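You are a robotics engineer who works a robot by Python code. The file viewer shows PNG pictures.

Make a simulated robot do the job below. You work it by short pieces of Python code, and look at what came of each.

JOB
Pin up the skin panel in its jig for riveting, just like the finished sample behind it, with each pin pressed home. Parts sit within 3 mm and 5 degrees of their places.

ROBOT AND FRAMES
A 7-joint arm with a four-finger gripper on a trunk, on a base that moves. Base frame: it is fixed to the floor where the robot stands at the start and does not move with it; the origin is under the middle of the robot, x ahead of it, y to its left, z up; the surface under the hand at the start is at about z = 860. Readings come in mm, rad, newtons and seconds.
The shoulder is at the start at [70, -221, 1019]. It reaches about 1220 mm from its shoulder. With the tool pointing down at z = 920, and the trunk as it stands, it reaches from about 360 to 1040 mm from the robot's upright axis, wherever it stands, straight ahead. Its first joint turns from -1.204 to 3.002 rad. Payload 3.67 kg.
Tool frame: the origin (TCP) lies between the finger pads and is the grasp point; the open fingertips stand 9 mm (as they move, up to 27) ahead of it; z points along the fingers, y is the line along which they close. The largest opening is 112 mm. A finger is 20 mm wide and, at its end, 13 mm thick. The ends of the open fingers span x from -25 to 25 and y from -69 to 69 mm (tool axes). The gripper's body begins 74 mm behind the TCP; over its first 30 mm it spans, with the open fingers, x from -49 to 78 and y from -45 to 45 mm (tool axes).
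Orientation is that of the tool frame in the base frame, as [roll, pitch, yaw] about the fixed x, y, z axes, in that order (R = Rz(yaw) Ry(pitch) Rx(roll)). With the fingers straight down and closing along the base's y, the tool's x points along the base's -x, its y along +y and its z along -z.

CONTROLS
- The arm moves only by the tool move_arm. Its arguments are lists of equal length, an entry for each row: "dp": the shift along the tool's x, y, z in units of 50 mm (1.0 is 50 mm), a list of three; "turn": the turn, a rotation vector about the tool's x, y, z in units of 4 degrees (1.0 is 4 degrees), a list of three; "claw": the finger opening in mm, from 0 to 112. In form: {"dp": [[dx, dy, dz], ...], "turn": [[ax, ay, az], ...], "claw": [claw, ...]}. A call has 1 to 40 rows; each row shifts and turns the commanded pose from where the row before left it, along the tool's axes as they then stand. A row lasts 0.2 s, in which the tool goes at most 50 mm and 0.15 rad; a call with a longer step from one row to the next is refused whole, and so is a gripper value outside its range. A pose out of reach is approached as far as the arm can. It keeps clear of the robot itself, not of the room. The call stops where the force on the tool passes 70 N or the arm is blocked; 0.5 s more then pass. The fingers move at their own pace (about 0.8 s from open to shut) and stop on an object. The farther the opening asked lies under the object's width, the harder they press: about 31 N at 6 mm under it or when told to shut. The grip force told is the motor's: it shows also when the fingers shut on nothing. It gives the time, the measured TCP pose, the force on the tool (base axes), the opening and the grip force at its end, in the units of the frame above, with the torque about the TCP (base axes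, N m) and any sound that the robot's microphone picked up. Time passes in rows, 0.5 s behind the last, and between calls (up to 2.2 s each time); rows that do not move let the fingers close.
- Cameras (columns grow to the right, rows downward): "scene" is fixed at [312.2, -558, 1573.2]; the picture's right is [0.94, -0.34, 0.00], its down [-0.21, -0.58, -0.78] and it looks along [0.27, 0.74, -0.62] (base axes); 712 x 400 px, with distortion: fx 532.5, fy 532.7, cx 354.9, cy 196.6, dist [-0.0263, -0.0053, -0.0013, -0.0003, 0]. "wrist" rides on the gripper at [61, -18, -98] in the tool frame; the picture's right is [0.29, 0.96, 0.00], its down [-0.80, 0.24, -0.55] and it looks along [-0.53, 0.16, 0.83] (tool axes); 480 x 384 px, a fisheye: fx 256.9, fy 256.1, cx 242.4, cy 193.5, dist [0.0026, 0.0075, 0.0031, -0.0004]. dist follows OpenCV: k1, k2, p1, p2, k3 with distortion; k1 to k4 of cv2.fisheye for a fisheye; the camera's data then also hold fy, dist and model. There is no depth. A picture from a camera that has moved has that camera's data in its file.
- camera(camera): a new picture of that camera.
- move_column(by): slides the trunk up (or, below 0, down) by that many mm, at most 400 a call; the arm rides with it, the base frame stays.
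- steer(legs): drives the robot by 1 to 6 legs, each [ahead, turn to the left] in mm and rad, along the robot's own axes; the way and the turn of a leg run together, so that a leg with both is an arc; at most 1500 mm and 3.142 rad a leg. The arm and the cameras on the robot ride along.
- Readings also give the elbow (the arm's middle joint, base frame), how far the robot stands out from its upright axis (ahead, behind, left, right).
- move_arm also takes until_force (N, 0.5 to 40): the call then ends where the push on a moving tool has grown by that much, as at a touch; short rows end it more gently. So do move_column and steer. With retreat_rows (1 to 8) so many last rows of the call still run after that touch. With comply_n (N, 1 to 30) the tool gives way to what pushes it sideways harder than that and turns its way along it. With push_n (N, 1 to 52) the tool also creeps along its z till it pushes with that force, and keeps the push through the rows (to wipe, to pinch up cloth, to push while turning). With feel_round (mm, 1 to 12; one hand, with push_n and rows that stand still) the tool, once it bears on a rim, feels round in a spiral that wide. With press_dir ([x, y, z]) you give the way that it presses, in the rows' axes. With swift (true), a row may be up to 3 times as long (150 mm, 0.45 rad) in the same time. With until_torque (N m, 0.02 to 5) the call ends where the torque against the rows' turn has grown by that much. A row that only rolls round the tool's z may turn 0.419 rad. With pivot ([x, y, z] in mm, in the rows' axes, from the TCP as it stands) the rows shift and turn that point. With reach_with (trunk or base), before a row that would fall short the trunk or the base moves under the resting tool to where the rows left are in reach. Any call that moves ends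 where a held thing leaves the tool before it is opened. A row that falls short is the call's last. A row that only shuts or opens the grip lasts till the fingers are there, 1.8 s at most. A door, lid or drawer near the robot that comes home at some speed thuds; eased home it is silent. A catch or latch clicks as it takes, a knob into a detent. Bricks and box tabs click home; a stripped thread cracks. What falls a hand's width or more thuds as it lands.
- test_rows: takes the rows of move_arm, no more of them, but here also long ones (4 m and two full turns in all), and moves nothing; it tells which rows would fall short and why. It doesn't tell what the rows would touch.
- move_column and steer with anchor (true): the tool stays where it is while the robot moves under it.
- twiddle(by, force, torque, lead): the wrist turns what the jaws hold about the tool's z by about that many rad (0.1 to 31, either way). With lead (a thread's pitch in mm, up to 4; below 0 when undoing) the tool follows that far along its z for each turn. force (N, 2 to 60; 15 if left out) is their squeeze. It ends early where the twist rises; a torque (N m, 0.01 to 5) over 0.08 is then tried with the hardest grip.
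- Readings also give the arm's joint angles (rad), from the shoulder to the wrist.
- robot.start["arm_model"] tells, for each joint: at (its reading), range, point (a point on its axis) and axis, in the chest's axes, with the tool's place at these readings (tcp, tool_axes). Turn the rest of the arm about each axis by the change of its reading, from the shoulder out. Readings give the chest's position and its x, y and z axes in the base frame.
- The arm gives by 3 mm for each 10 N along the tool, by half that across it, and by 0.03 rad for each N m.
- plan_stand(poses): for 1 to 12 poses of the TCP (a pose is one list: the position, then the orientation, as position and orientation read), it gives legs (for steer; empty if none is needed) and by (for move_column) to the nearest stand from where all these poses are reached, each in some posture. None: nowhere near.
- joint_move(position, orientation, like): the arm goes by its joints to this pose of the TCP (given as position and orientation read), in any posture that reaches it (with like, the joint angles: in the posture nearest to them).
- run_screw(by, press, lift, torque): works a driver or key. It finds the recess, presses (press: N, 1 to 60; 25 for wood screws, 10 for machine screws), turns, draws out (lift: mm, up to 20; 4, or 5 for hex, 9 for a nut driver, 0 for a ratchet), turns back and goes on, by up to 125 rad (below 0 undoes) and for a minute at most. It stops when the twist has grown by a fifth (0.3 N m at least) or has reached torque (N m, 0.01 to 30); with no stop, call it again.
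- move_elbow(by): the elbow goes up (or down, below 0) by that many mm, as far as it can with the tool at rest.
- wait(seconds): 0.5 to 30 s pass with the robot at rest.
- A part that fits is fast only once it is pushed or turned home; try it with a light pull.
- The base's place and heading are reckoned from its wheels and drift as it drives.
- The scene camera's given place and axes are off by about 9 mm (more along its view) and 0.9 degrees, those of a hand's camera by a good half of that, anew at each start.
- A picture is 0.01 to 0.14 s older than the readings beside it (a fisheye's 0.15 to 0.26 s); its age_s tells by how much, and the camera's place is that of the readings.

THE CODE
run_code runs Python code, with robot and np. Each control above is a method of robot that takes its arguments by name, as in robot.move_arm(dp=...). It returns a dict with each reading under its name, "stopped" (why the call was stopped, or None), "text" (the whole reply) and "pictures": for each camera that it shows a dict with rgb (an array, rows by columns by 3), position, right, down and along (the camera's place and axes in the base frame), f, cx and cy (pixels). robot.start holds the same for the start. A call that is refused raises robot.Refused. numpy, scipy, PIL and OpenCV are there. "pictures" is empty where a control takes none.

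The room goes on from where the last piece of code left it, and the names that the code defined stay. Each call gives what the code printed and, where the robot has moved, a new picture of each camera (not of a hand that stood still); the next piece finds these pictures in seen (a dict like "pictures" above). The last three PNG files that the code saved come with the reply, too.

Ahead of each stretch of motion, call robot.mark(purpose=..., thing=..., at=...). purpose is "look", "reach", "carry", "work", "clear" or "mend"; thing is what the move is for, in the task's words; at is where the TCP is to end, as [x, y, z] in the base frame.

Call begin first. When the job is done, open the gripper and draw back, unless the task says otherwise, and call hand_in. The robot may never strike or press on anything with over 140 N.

Request:
begin()

```text
The code runs in /workdir/runs/start0.
t: 0.0
position: [632.3, 49.6, 1150.3]
orientation: [-3.141, -0.001, 3.141]
force: [-0.2, -0.2, -0.2]
ft_torque: [0.0, -0.04, 0.02]
width: 111.7
grip_force: 0.1
joint angles: [2.915, -0.115, 0.429, 1.691, 0.009, -1.197, 0.442]
elbow: [218.1, -145.3, 1515.8]
trunk travel left (down, up): [-467.0, 373.0]
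robot x, y, heading: [0.4, -0.6, 0.001]
stands out: [696.0, 280.0, 300.0, 300.0]
chest position: [0.0, 0.6, 1018.7]
chest axes: [[1.0, 0.0, -0.0001], [0.0, 1.0, 0.0001], [0.0001, -0.0001, 1.0]]
at 0 s; pictures: scene, wrist
```

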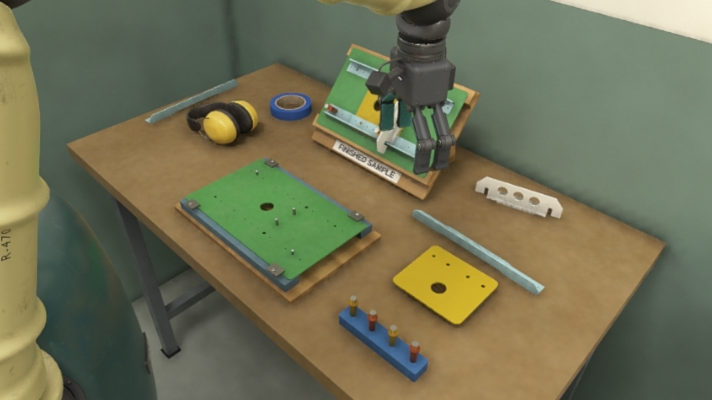

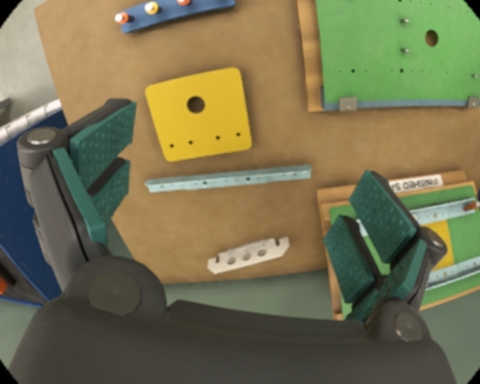

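```python
import cv2, os
from PIL import Image
print(robot.start.keys())
print(robot.start['arm_model'])
for k,p in robot.start['pictures'].items():
    print(k,{a:b for a,b in p.items() if a!='rgb'})
def crop(p,box,s,name):
    im=Image.fromarray(p['rgb'] if isinstance(p,dict) else p).crop(box)
    im=im.resize((im.width*s,im.height*s),Image.BICUBIC); im.save(name)
S0=robot.start['pictures']['scene'];W0=robot.start['pictures']['wrist']
crop(S0,(300,30,500,210),6,'a.png')
crop(S0,(160,140,400,310),5,'b.png')
crop(S0,(320,160,580,390),5,'c.png')
```

```text
dict_keys(['stopped', 'text', 't', 'position', 'orientation', 'force', 'ft_torque', 'width', 'grip_force', 'joint angles', 'elbow', 'trunk travel left (down, up)', 'robot x, y, heading', 'stands out', 'chest position', 'chest axes', 'pictures', 'arm_model'])
{'at': [2.91522, -0.11484, 0.43022, 1.69122, 0.00838, -1.19695, 0.44122], 'range': [[-1.15192, 2.96706], [-0.40143, 2.56563], [-2.56563, 2.56563], [0.03491, 2.51327], [-2.86234, 2.86234], [-2.00713, 2.00713], [-3.00197, 3.00197]], 'point': [[69.9, -136.0, 0.1], [69.9, -221.3, 0.1], [104.6, -203.4, 151.1], [217.8, -146.6, 494.4], [359.0, -79.5, 472.3], [633.8, 50.2, 353.1], [633.8, 50.2, 298.1]], 'axis': [[0.0, -1.0, 0.0001], [0.9745, 0.0, -0.2244], [0.2229, 0.1147, 0.9681], [-0.4298, 0.9029, -0.008], [0.8418, 0.3975, -0.3651], [0.427, -0.9042, 0.0002], [0.0001, -0.0001, -1.0]], 'slides': [False, False, False, False, False, False, False], 'tcp': [633.8, 50.2, 131.6], 'tool_axes': [[-1.0, 0.0, -0.0001], [0.0, 1.0, -0.0001], [0.0001, -0.0001, -1.0]]}
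scene {'position': array([ 312.2, -558. , 1573.2]), 'right': array([ 0.9398, -0.3416,  0.    ]), 'down': array([-0.2121, -0.5836, -0.7839]), 'along': array([ 0.2678,  0.7367, -0.6209]), 'f': 532.5, 'cx': 354.9, 'cy': 196.6, 'fy': 532.7, 'dist': array([-0.0263, -0.0053, -0.0013, -0.0003,  0.    ]), 'model': 'radial', 'age_s': 0.029}
wrist {'position': array([ 573.5,   31.2, 1247.1]), 'right': array([-2.886e-01,  9.575e-01, -1.000e-04]), 'down': array([0.7964, 0.2401, 0.5551]), 'along': array([ 0.5315,  0.1601, -0.8318]), 'f': 256.9, 'cx': 242.4, 'cy': 193.5, 'fy': 256.1, 'dist': array([ 0.0026,  0.0075,  0.0031, -0.0004]), 'model': 'fisheye', 'age_s': 0.21}
at 0 s; pictures: a.png, b.png, c.png
```

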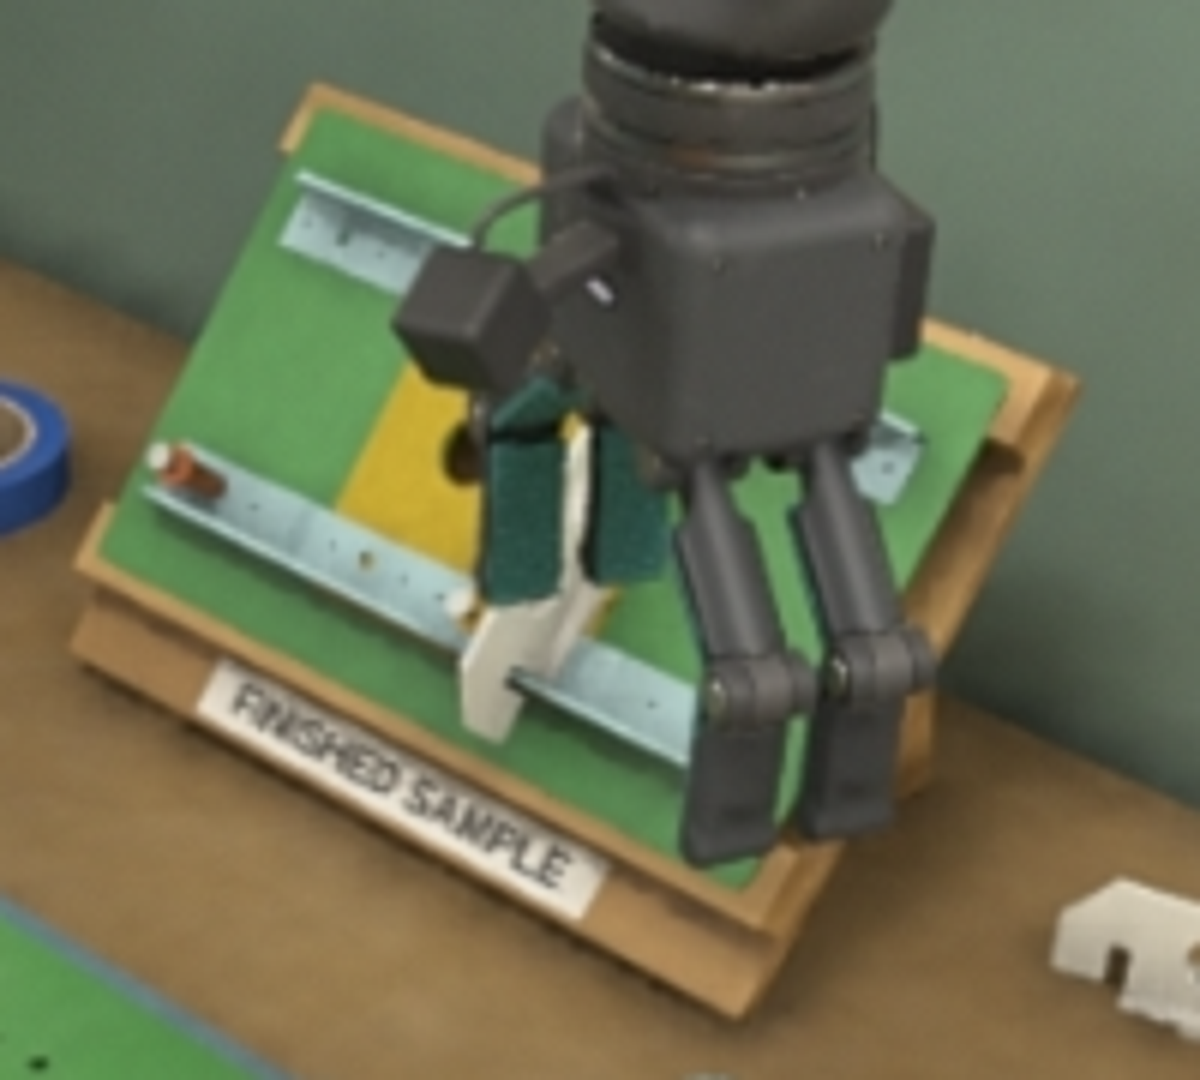

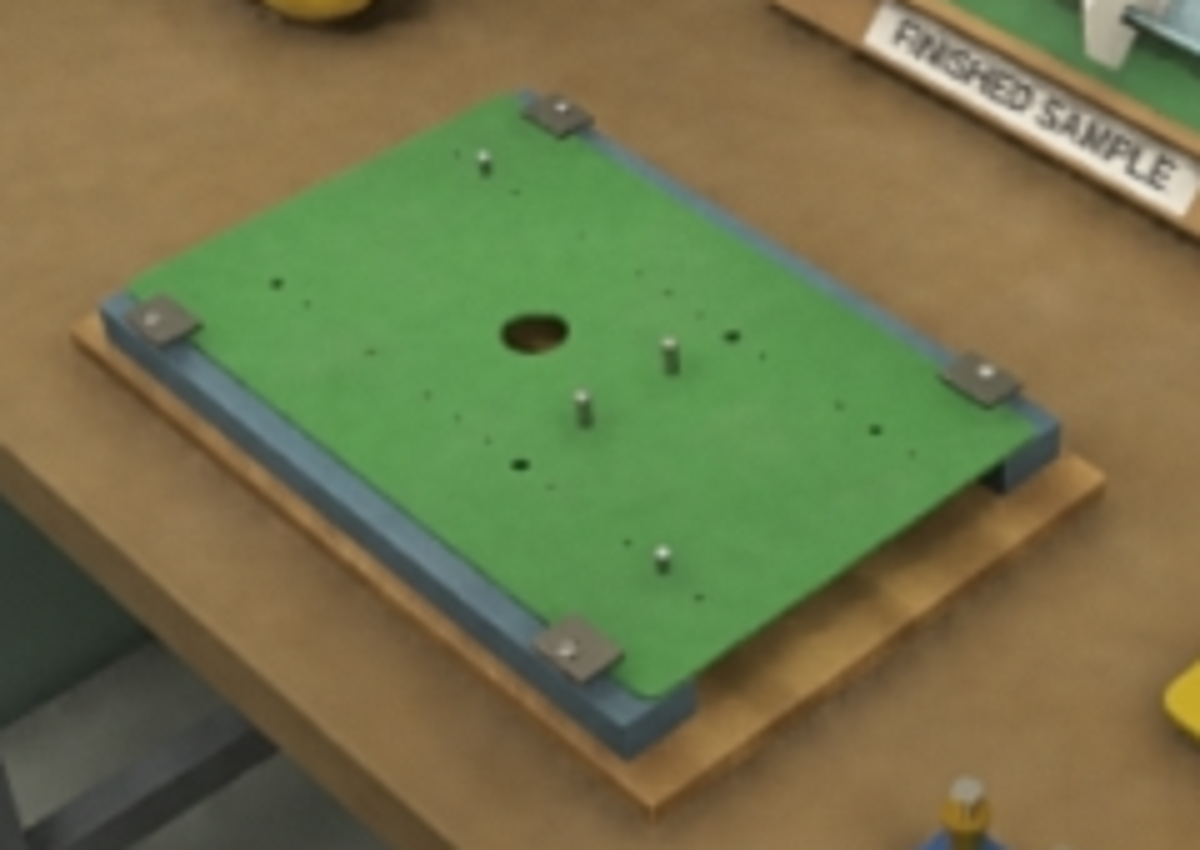

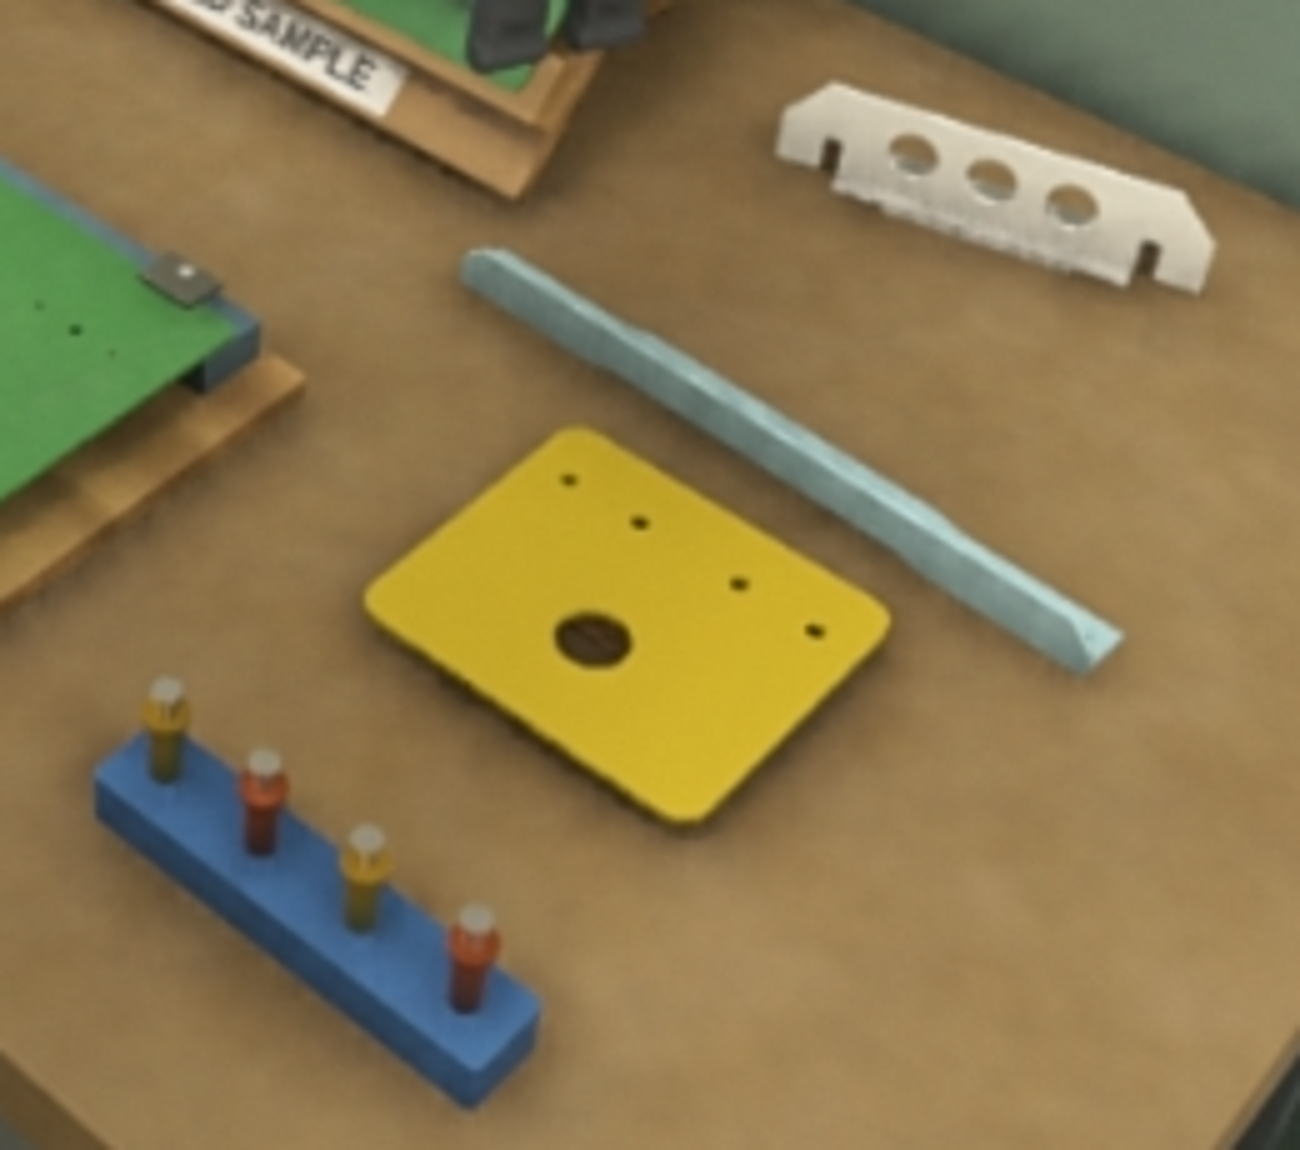

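```python
from scipy.spatial.transform import Rotation as Rot
from scipy.optimize import least_squares
np.set_printoptions(precision=2,suppress=True,linewidth=150)
def snap(cam,n=6):
    ps=[robot.camera(camera=cam)['pictures'][cam] for _ in range(n)]
    p=dict(ps[-1]); p['rgb']=np.clip(np.mean([q['rgb'].astype(float) for q in ps],0)+.5,0,255).astype(np.uint8); return p
def KM(p): return np.array([[p['f'],0,p['cx']],[0,p['fy'],p['cy']],[0,0,1.]])
def RM(p):
    M=np.array([p['right'],p['down'],p['along']]).T
    u,s,v=np.linalg.svd(M); return u@v
def proj(p,X):
    X=np.asarray(X,float); sh=X.shape[:-1]
    c=(X.reshape(-1,3)-p['position'])@RM(p)
    if p['model']=='fisheye':
        r=np.hypot(c[:,0],c[:,1]); th=np.arctan2(r,c[:,2]); k=p['dist']
        td=th*(1+k[0]*th**2+k[1]*th**4+k[2]*th**6+k[3]*th**8)
        u=np.stack([p['f']*td*c[:,0]/(r+1e-12)+p['cx'],p['fy']*td*c[:,1]/(r+1e-12)+p['cy']],1)
    else:
        x=c[:,0]/c[:,2];y=c[:,1]/c[:,2];r2=x*x+y*y;k1,k2,p1,p2,k3=p['dist']
        d=1+k1*r2+k2*r2**2+k3*r2**3
        u=np.stack([p['f']*(x*d+2*p1*x*y+p2*(r2+2*x*x))+p['cx'],p['fy']*(y*d+p1*(r2+2*y*y)+2*p2*x*y)+p['cy']],1)
    return u.reshape(sh+(2,))
def ray(p,uv):
    uv=np.asarray(uv,float).reshape(-1,1,2)
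    if p['model']=='fisheye': n=cv2.fisheye.undistortPoints(uv,KM(p),np.array(p['dist']))
    else: n=cv2.undistortPoints(uv,KM(p),np.array(p['dist']))
    n=n.reshape(-1,2); d=np.c_[n,np.ones(len(n))]@RM(p).T
    return d/np.linalg.norm(d,axis=1)[:,None]
def onz(p,uv,z):
    d=ray(p,uv); t=(z-p['position'][2])/d[:,2]
    return np.squeeze(p['position']+d*t[:,None])
def tri(*obs):
    A=np.zeros((3,3));b=np.zeros(3)
    for p,uv in obs:
        d=ray(p,uv)[0];M=np.eye(3)-np.outer(d,d);A+=M;b+=M@p['position']
    X=np.linalg.solve(A,b)
    return X,[np.round(proj(p,X)-uv,1) for p,uv in obs]
def plane_view(p,O,ex,ey,xr,yr,s,name=None,grid=20):
    # picture: right = ex, down = ey
    a=np.arange(xr[0],xr[1],1/s);b=np.arange(yr[0],yr[1],1/s)
    A,B=np.meshgrid(a,b); X=np.array(O)+A[...,None]*np.array(ex)+B[...,None]*np.array(ey)
    u=proj(p,X).astype(np.float32)
    im=cv2.remap(p['rgb'],u[...,0],u[...,1],cv2.INTER_CUBIC)
    if name: Image.fromarray(im).save(name)
    return im
def top(p,z,xr,yr,s,name=None,grid=20):
    # up = +x, left = +y
    im=plane_view(p,[0,0,z],[0,-1,0],[-1,0,0],(-yr[1],-yr[0]),(-xr[1],-xr[0]),s).copy()
    if grid:
        for x in range(int(np.ceil(xr[0]/grid))*grid,int(xr[1])+1,grid):
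            r=int(round((xr[1]-x)*s)); cv2.line(im,(0,r),(10,r),(255,255,255),1); cv2.putText(im,str(x),(12,r+4),0,.4,(255,255,255),1)
        for y in range(int(np.ceil(yr[0]/grid))*grid,int(yr[1])+1,grid):
            c=int(round((yr[1]-y)*s)); cv2.line(im,(c,0),(c,10),(255,255,255),1); cv2.putText(im,str(y),(c-12,22),0,.4,(255,255,255),1)
    if name: Image.fromarray(im).save(name)
    return im
S0=snap('scene',10);W0=snap('wrist',10)
crop(W0,(100,0,330,290),5,'a.png')
crop(W0,(290,0,480,330),4,'b.png')
crop(S0,(130,60,330,160),6,'c.png')
```

```text
at 0 s; pictures: a.png, b.png, c.png
```

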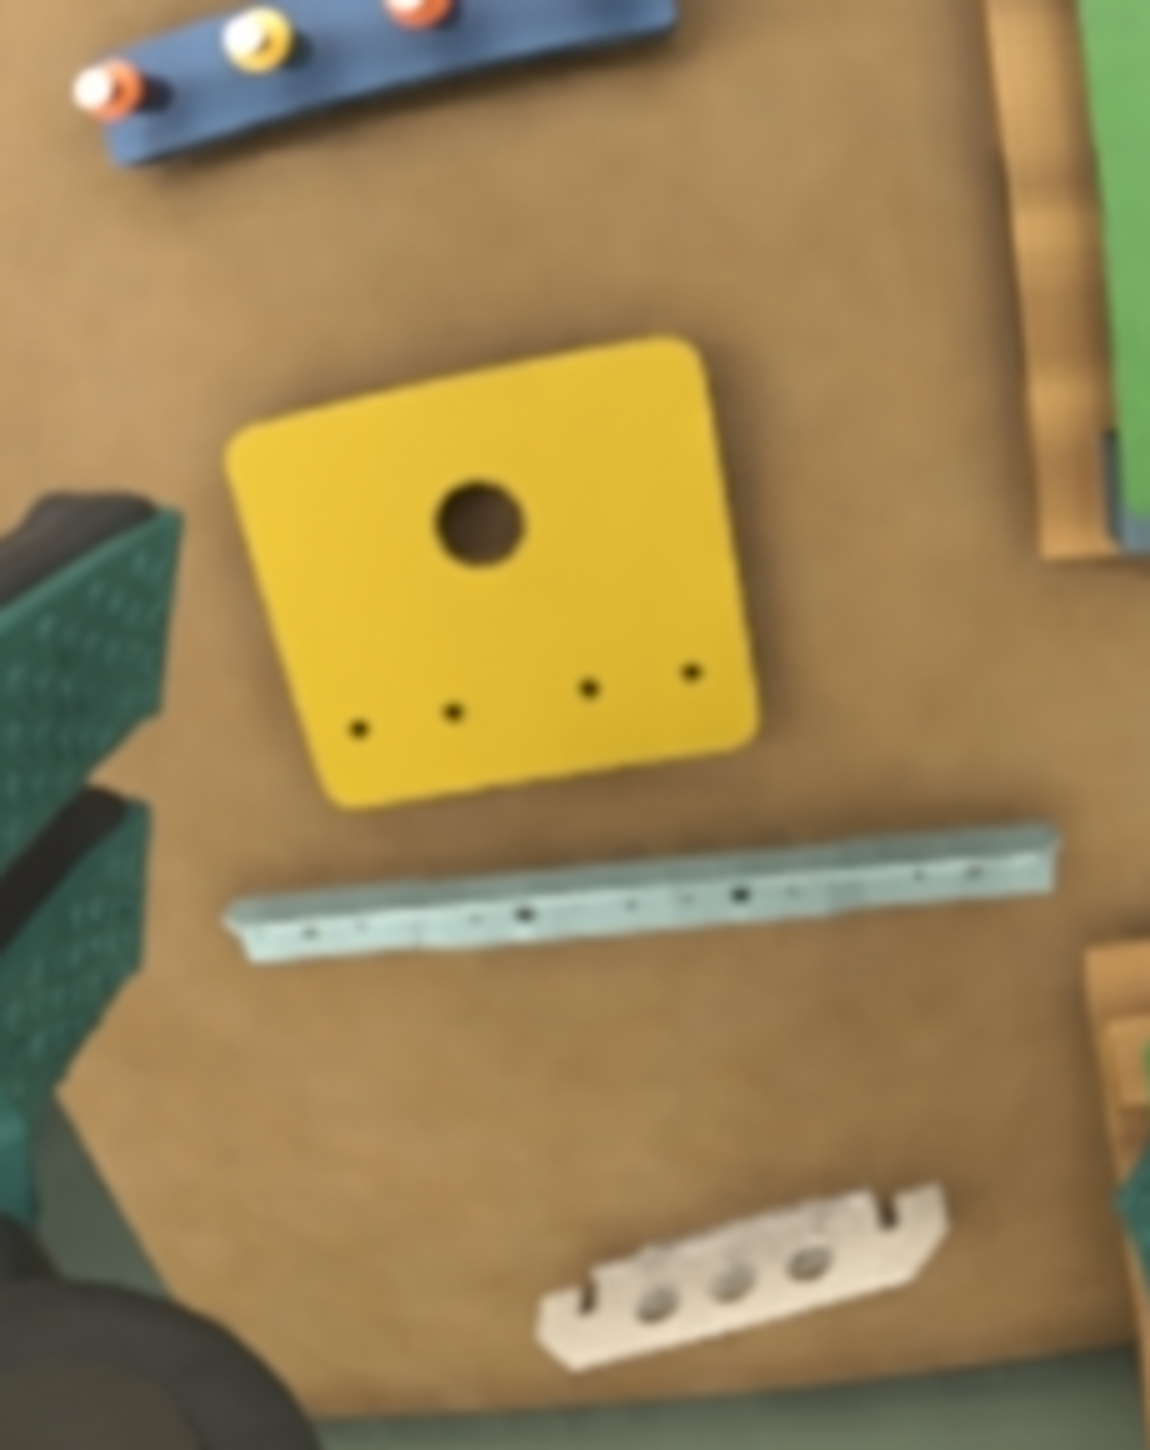

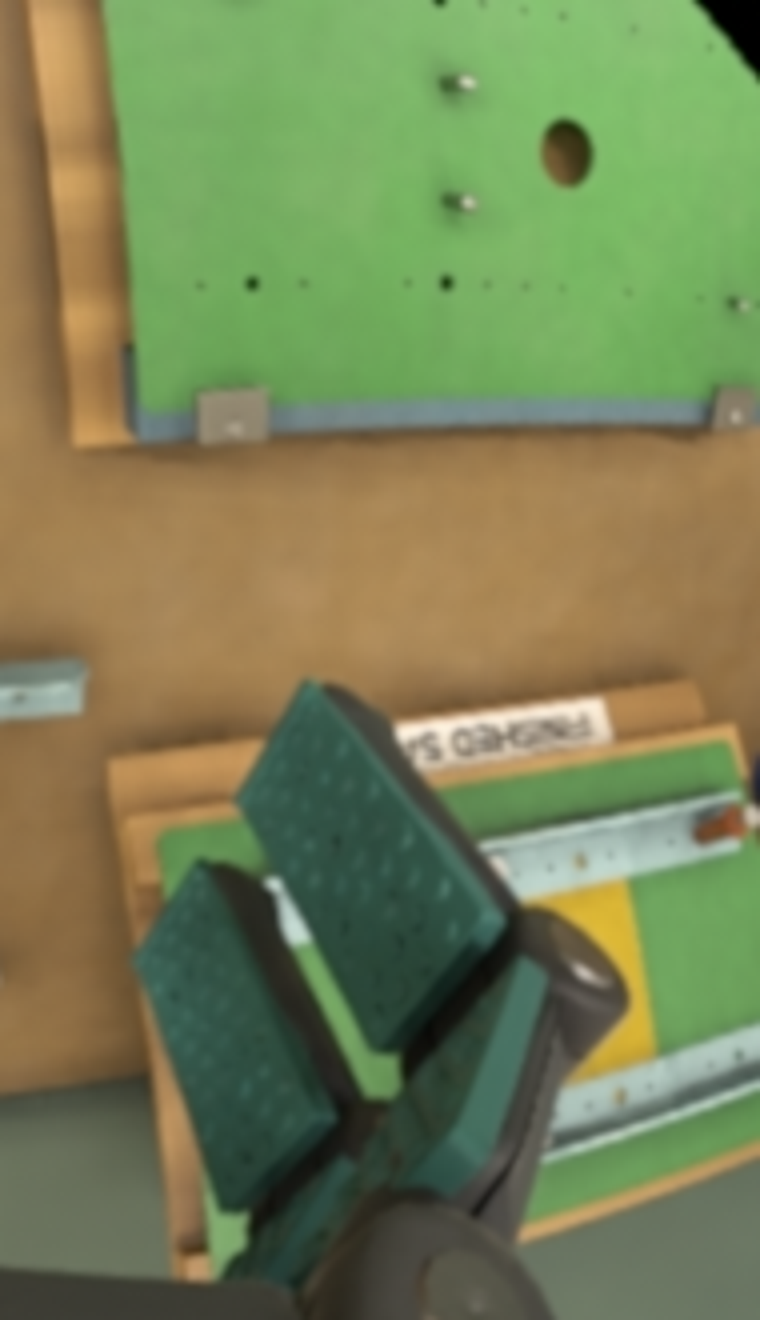

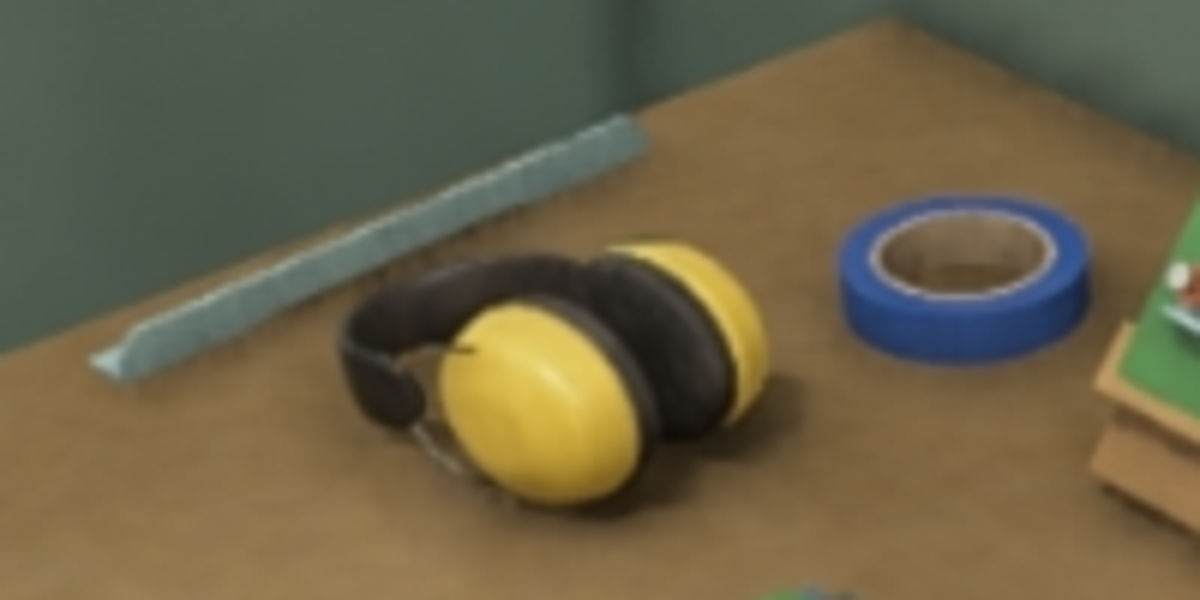

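```python
def px(box0,s,u,v): return np.array([box0[0]+(u+.5)/s-.5,box0[1]+(v+.5)/s-.5])
pairs={
'dh1':(px((320,160),5,569,480),px((100,0),5,692,672)),
'dh2':(px((320,160),5,640,523),px((100,0),5,589,688)),
'dh3':(px((320,160),5,739,584),px((100,0),5,454,712)),
'dh4':(px((320,160),5,815,631),px((100,0),5,359,729)),
'dbig':(px((320,160),5,593,640),px((100,0),5,479,523)),
'pin4':(px((320,160),5,476,917),px((100,0),5,93,91)),
'pin3':(px((320,160),5,367,838),px((100,0),5,243,40)),
'ribh1':(px((320,160),5,912,154),px((100,0),5,809,1264)),
'ribh3':(px((320,160),5,1071,204),px((100,0),5,656,1304)),
'jbig':(px((160,140),5,534,333),px((290,0),4,567,153)),
'jhF1':(px((160,140),5,875,430),px((290,0),4,252,284)),
'jhF2':(px((160,140),5,732,336),px((290,0),4,446,283)),
'dowF':(px((160,140),5,669,343),px((290,0),4,468,202)),
'dowN':(px((160,140),5,582,396),px((290,0),4,467,82)),
}
for k,(a,b) in pairs.items(): print(k,*tri((S0,a),(W0,b)))
top(S0,860,(380,1080),(-200,950),1.2,'a.png',50)
top(W0,860,(380,1080),(-200,950),1.2,'b.png',50);
```

```text
dh1 [705.18  67.19 861.72] [array([ 3.7, -1.2]), array([ 2.2, -4.1])]
dh2 [719.09  37.01 863.12] [array([ 3.7, -1.4]), array([ 2. , -4.1])]
dh3 [738.03  -3.32 864.47] [array([ 3.8, -1.7]), array([ 1.8, -4.2])]
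dh4 [751.76 -32.97 865.27] [array([ 3.7, -1.9]), array([ 1.6, -4.2])]
dbig [676.04  -8.97 862.3 ] [array([ 3.7, -1. ]), array([ 2.1, -3.9])]
pin4 [ 567.42 -134.21  910.9 ] [array([ 3.8, -0.5]), array([ 2.3, -3.7])]
pin3 [548.81 -95.72 909.4 ] [array([ 3.8, -0.2]), array([ 2.6, -3.8])]
ribh1 [915.86 174.37 890.  ] [array([ 2.6, -3.2]), array([ 0.3, -4.3])]
ribh3 [959.   122.74 889.22] [array([ 2.3, -3.1]), array([ 0.1, -3.7])]
jbig [433.38 314.83 863.2 ] [array([0.6, 0.6]), array([ 1. , -0.1])]
jhF1 [550.5  201.93 867.15] [array([2.4, 0.8]), array([ 2.7, -1.7])]
jhF2 [512.69 285.14 861.56] [array([1.4, 0.9]), array([ 1.9, -0.6])]
dowF [481.73 267.83 880.08] [array([1.2, 0.9]), array([ 1.8, -0.5])]
dowN [439.76 245.98 882.19] [array([0.9, 0.7]), array([ 1.3, -0.3])]
at 0 s; pictures: a.png, b.png
```

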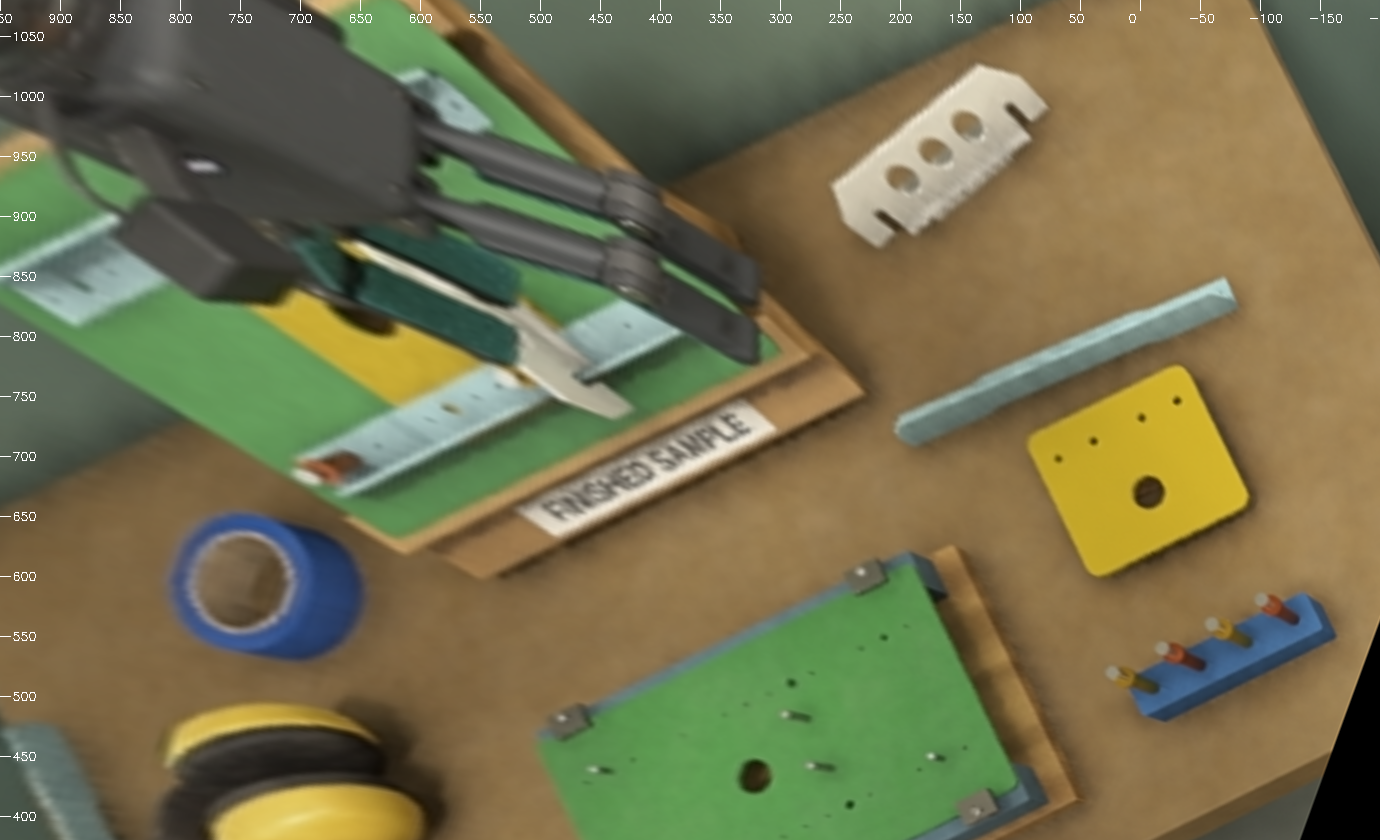

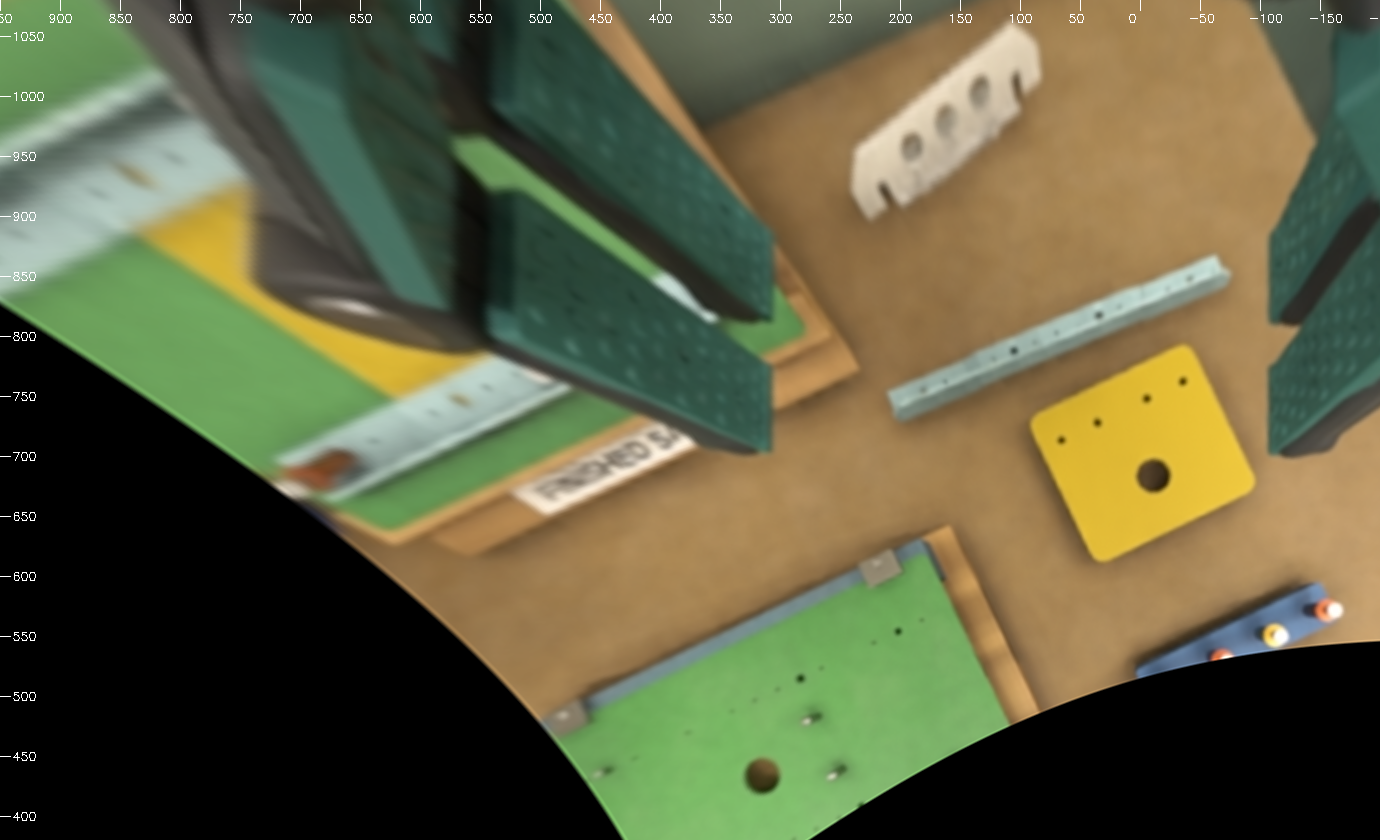

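```python
def cropg(p,box,s,name,g=0.6):
    a=(255*(p['rgb']/255.)**g).astype(np.uint8); crop(a,box,s,name)
cropg(S0,(380,230,515,340),9,'a.png')
cropg(W0,(130,50,270,180),8,'b.png')
cropg(S0,(325,285,440,390),10,'c.png',.8)
```

```text
at 0 s; pictures: a.png, b.png, c.png
```

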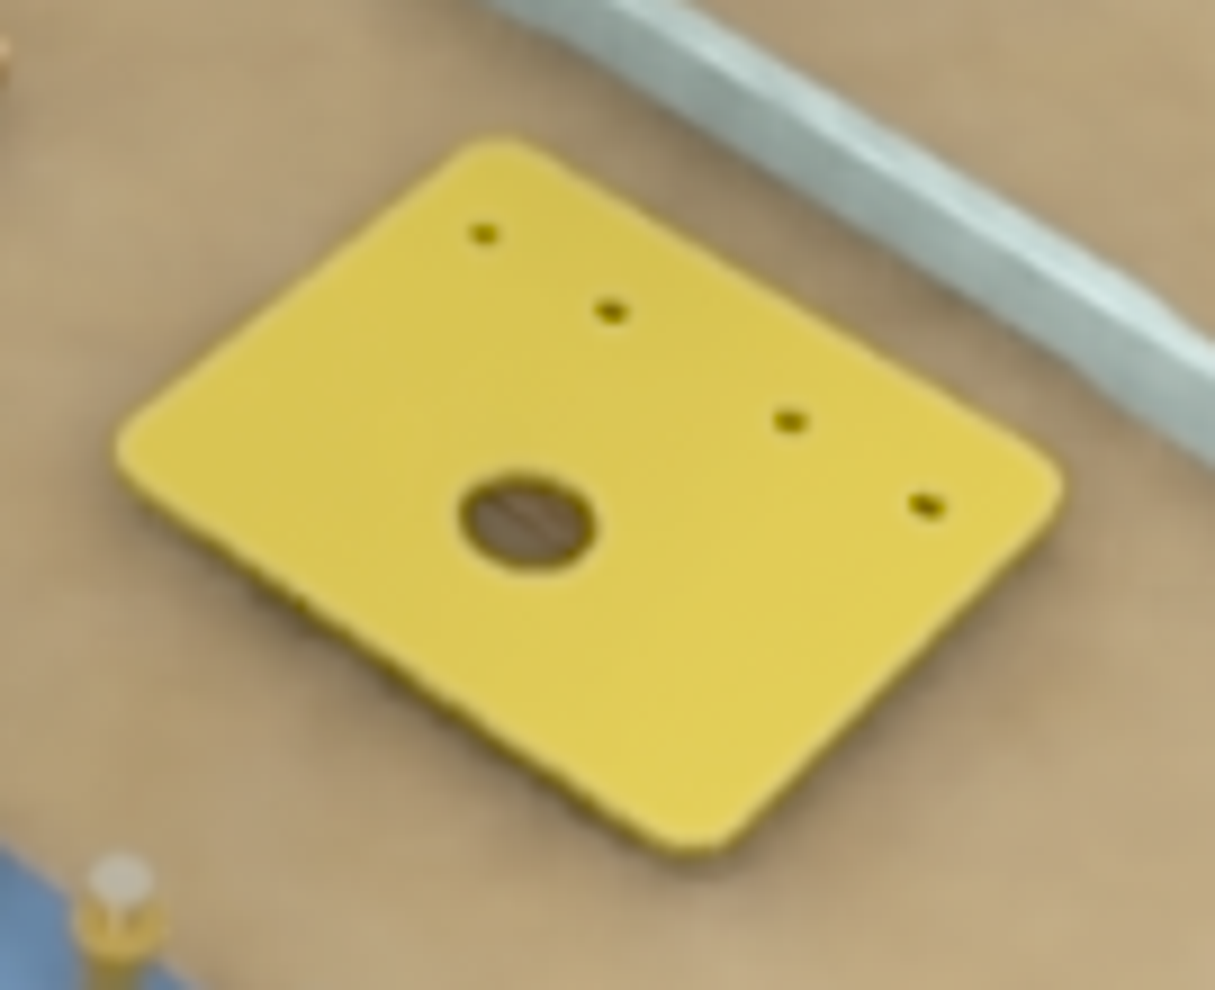

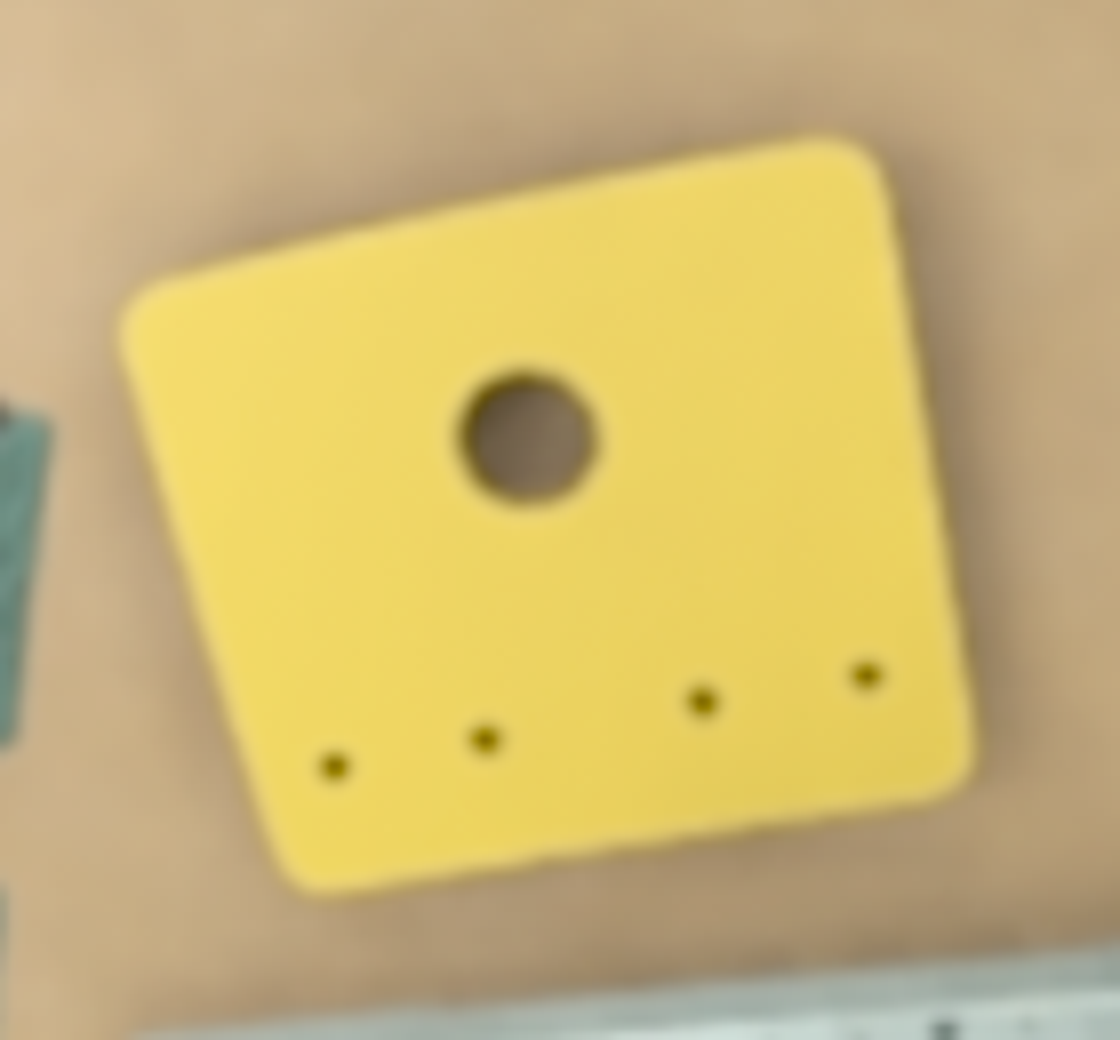

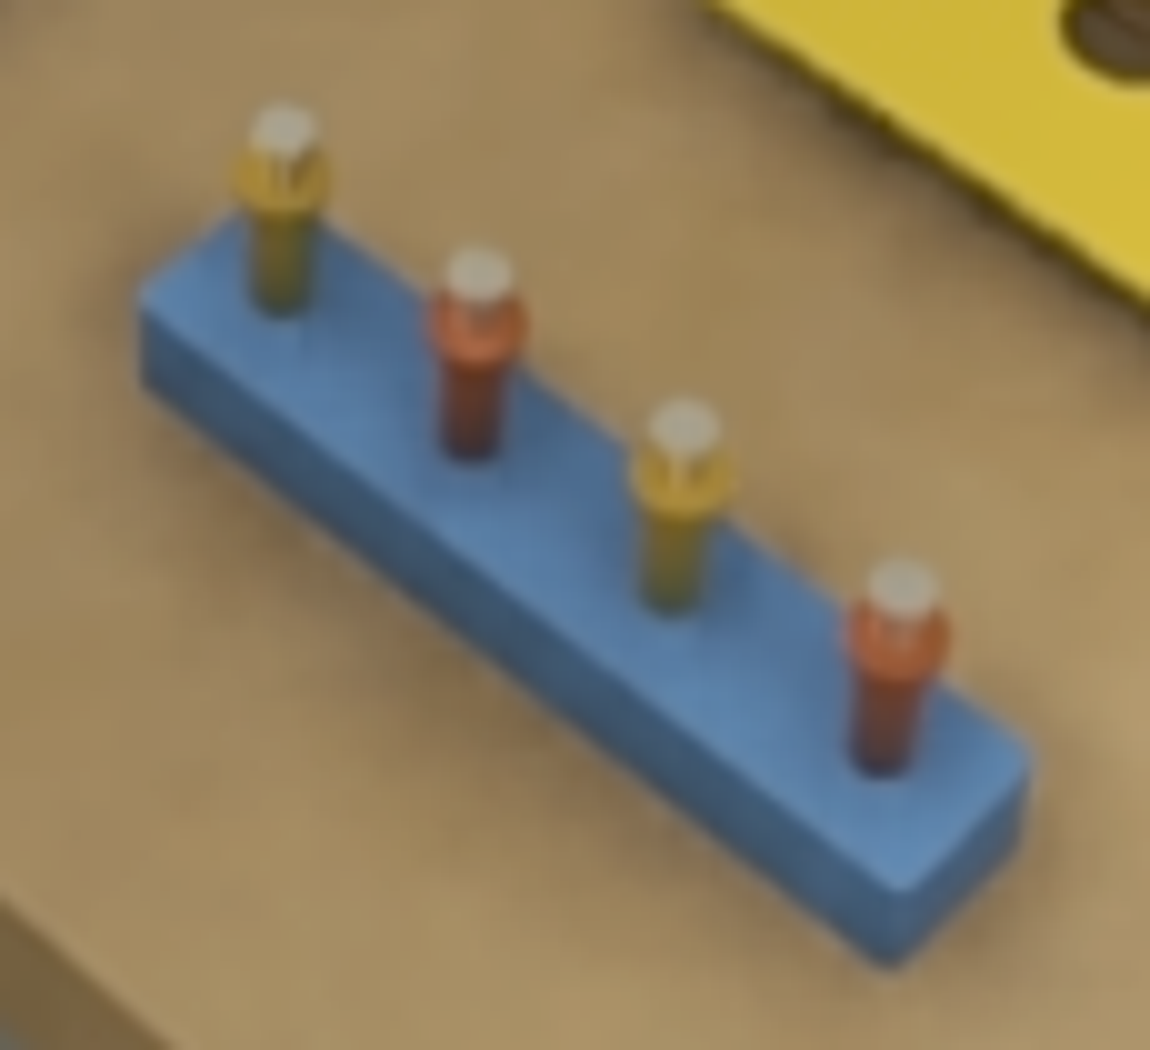

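```python
pairs.update({
'board_fr':(px((160,140),5,1104,481),px((290,0),4,74,445)),
'strR_fl':(px((320,160),5,1124,635),px((100,0),5,250,963)),
'samp_c':(px((320,160),5,515,198),px((290,0),4,108,759)),
'clampFR':(px((160,140),5,986,372),px((290,0),4,235,428)),
'clampFL':(px((160,140),5,562,107),px((290,0),4,737,414)),
'dowFL':(px((160,140),5,484,156),px((290,0),4,744,305)),
'ribcR':(px((320,160),5,1199,293),px((100,0),5,541,1296)),
'ribcL':(px((320,160),5,776,153),px((100,0),5,941,1184)),
'sampPin':(px((300,30),6,158,456),px((290,0),4,752,817)),
})
def adj(p,e):
    q=dict(p); R=Rot.from_rotvec(e[3:6]).as_matrix()
    q['position']=p['position']+e[:3]
    for k in('right','down','along'): q[k]=R@p[k]
    return q
def res(e):
    a=adj(S0,e[:6]);b=adj(W0,e[6:]);r=[]
    for k,(u,v) in pairs.items():
        X,_=tri((a,u),(b,v)); r+=list(proj(a,X)-u)+list(proj(b,X)-v)
    return np.r_[np.array(r)/.4,e[:3]/6,e[3:6]/.01,e[6:9]/3.5,e[9:]/.006]
sol=least_squares(res,np.zeros(12),x_scale=[1,1,1,.002,.002,.002]*2);e=sol.x
print(e[:3],np.degrees(e[3:6]),e[6:9],np.degrees(e[9:]))
Sa=adj(S0,e[:6]);Wa=adj(W0,e[6:])
for k,(a,b) in pairs.items(): print(k,*tri((Sa,a),(Wa,b)))
crop(W0,(0,80,200,340),5,'a.png');crop(S0,(355,0,475,185),6,'b.png')
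```

```text
[ 2.72 -0.35  1.51] [ 0.21 -0.39 -0.43] [-0.92  0.12 -0.51] [-0.03  0.07  0.06]
dh1 [708.58  65.11 869.3 ] [array([-0.1,  0. ]), array([-0.1,  0.1])]
dh2 [722.92  35.66 869.25] [array([-0.1,  0. ]), array([-0.1,  0.1])]
dh3 [742.36  -4.09 869.05] [array([ 0., -0.]), array([ 0., -0.])]
dh4 [756.39 -33.55 869.03] [array([ 0., -0.]), array([ 0., -0.])]
dbig [679.71  -9.99 869.16] [array([-0.2,  0. ]), array([-0.1,  0.2])]
pin4 [ 571.7  -133.41  916.72] [array([-0.,  0.]), array([-0.,  0.])]
pin3 [553.32 -95.16 916.31] [array([ 0.1, -0. ]), array([ 0.1, -0.1])]
ribh1 [931.   180.33 883.7 ] [array([ 0.2, -0.2]), array([ 0. , -0.3])]
ribh3 [974.34 127.09 883.49] [array([-0. ,  0.1]), array([-0. ,  0.1])]
jbig [442.83 293.14 889.36] [array([0., 0.]), array([ 0., -0.])]
jhF1 [554.36 188.76 889.23] [array([0., 0.]), array([ 0., -0.])]
jhF2 [518.1  263.39 889.6 ] [array([-0., -0.]), array([-0.,  0.])]
dowF [488.75 248.56 905.45] [array([0., 0.]), array([ 0.1, -0. ])]
dowN [448.55 230.18 904.64] [array([-0.1, -0.1]), array([-0.2,  0. ])]
board_fr [639.88 158.46 861.59] [array([0.1, 0. ]), array([ 0.1, -0.1])]
strR_fl [870.46 -63.71 854.53] [array([ 0.1, -0.1]), array([ 0. , -0.1])]
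samp_c [767.34 230.35 866.36] [array([-0.,  0.]), array([-0.,  0.])]
clampFR [606.41 203.97 891.87] [array([0.1, 0. ]), array([ 0.1, -0. ])]
clampFL [489.74 437.42 897.25] [array([0. , 0.1]), array([0.1, 0. ])]
dowFL [447.94 407.33 900.47] [array([0., 0.]), array([0., 0.])]
ribcR [1013.07   82.67  858.47] [array([-0.1,  0.1]), array([-0. ,  0.1])]
ribcL [895.55 227.86 858.82] [array([-0.,  0.]), array([-0. ,  0.1])]
sampPin [642.09 507.03 974.14] [array([-0. , -0.1]), array([-0., -0.])]
at 0 s; pictures: a.png, b.png
```

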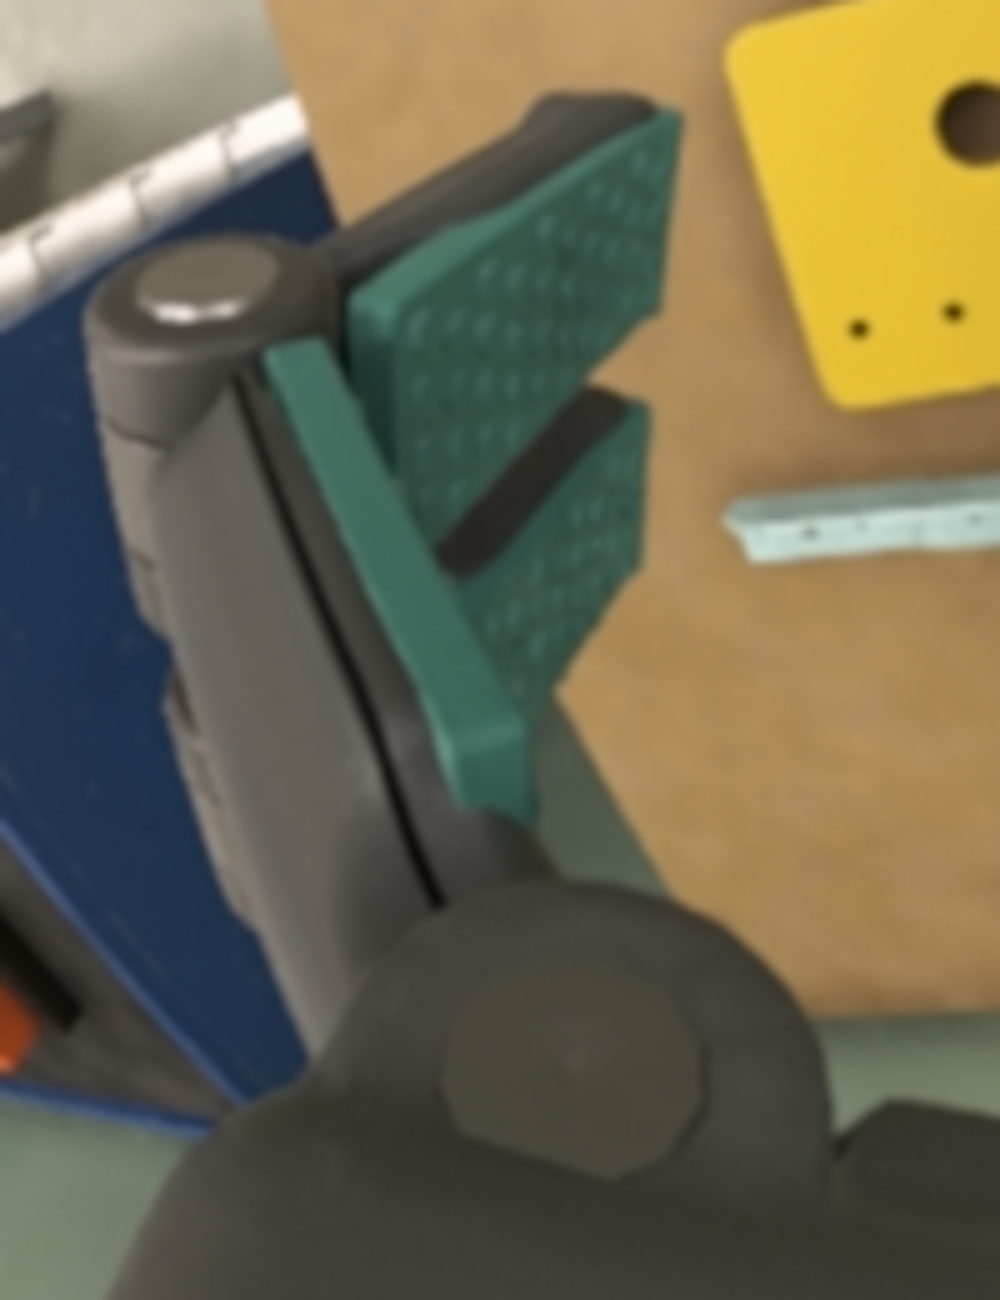

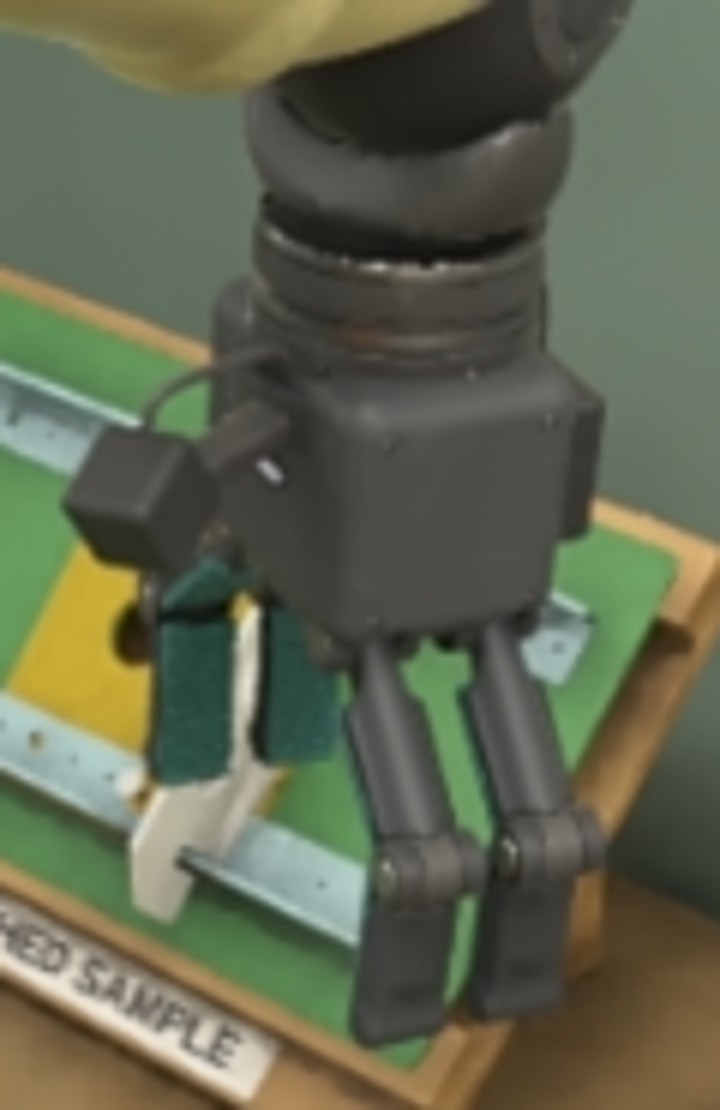

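```python
def lview(p,O,ang,ur,vr,s,name=None,grid=10,g=1.):
    # up=+u, left=+v
    a=np.radians(ang);U=np.array([np.cos(a),np.sin(a),0]);V=np.array([-np.sin(a),np.cos(a),0])
    im=plane_view(p,O,-V,-U,(-vr[1],-vr[0]),(-ur[1],-ur[0]),s).copy()
    im=(255*(im/255.)**g).astype(np.uint8)
    for x in range(int(np.ceil(ur[0]/grid))*grid,int(ur[1])+1,grid):
        r=int(round((ur[1]-x)*s)); cv2.line(im,(0,r),(10,r),(255,255,255),1); cv2.putText(im,str(x),(12,r+4),0,.4,(255,255,255),1)
    for y in range(int(np.ceil(vr[0]/grid))*grid,int(vr[1])+1,grid):
        c=int(round((vr[1]-y)*s)); cv2.line(im,(c,0),(c,10),(255,255,255),1); cv2.putText(im,str(y),(c-10,22),0,.4,(255,255,255),1)
    if name: Image.fromarray(im).save(name)
    return im
Image.fromarray(np.hstack([lview(p,[679.7,-10,869.1],25.9,(-70,110),(-90,90),4,g=.6) for p in (Sa,Wa)])).save('a.png')
lview(Sa,[442.8,293.1,889.4],25.9,(-140,140),(-200,200),3.2,'b.png',20);
```

```text
at 0 s; pictures: a.png, b.png
```

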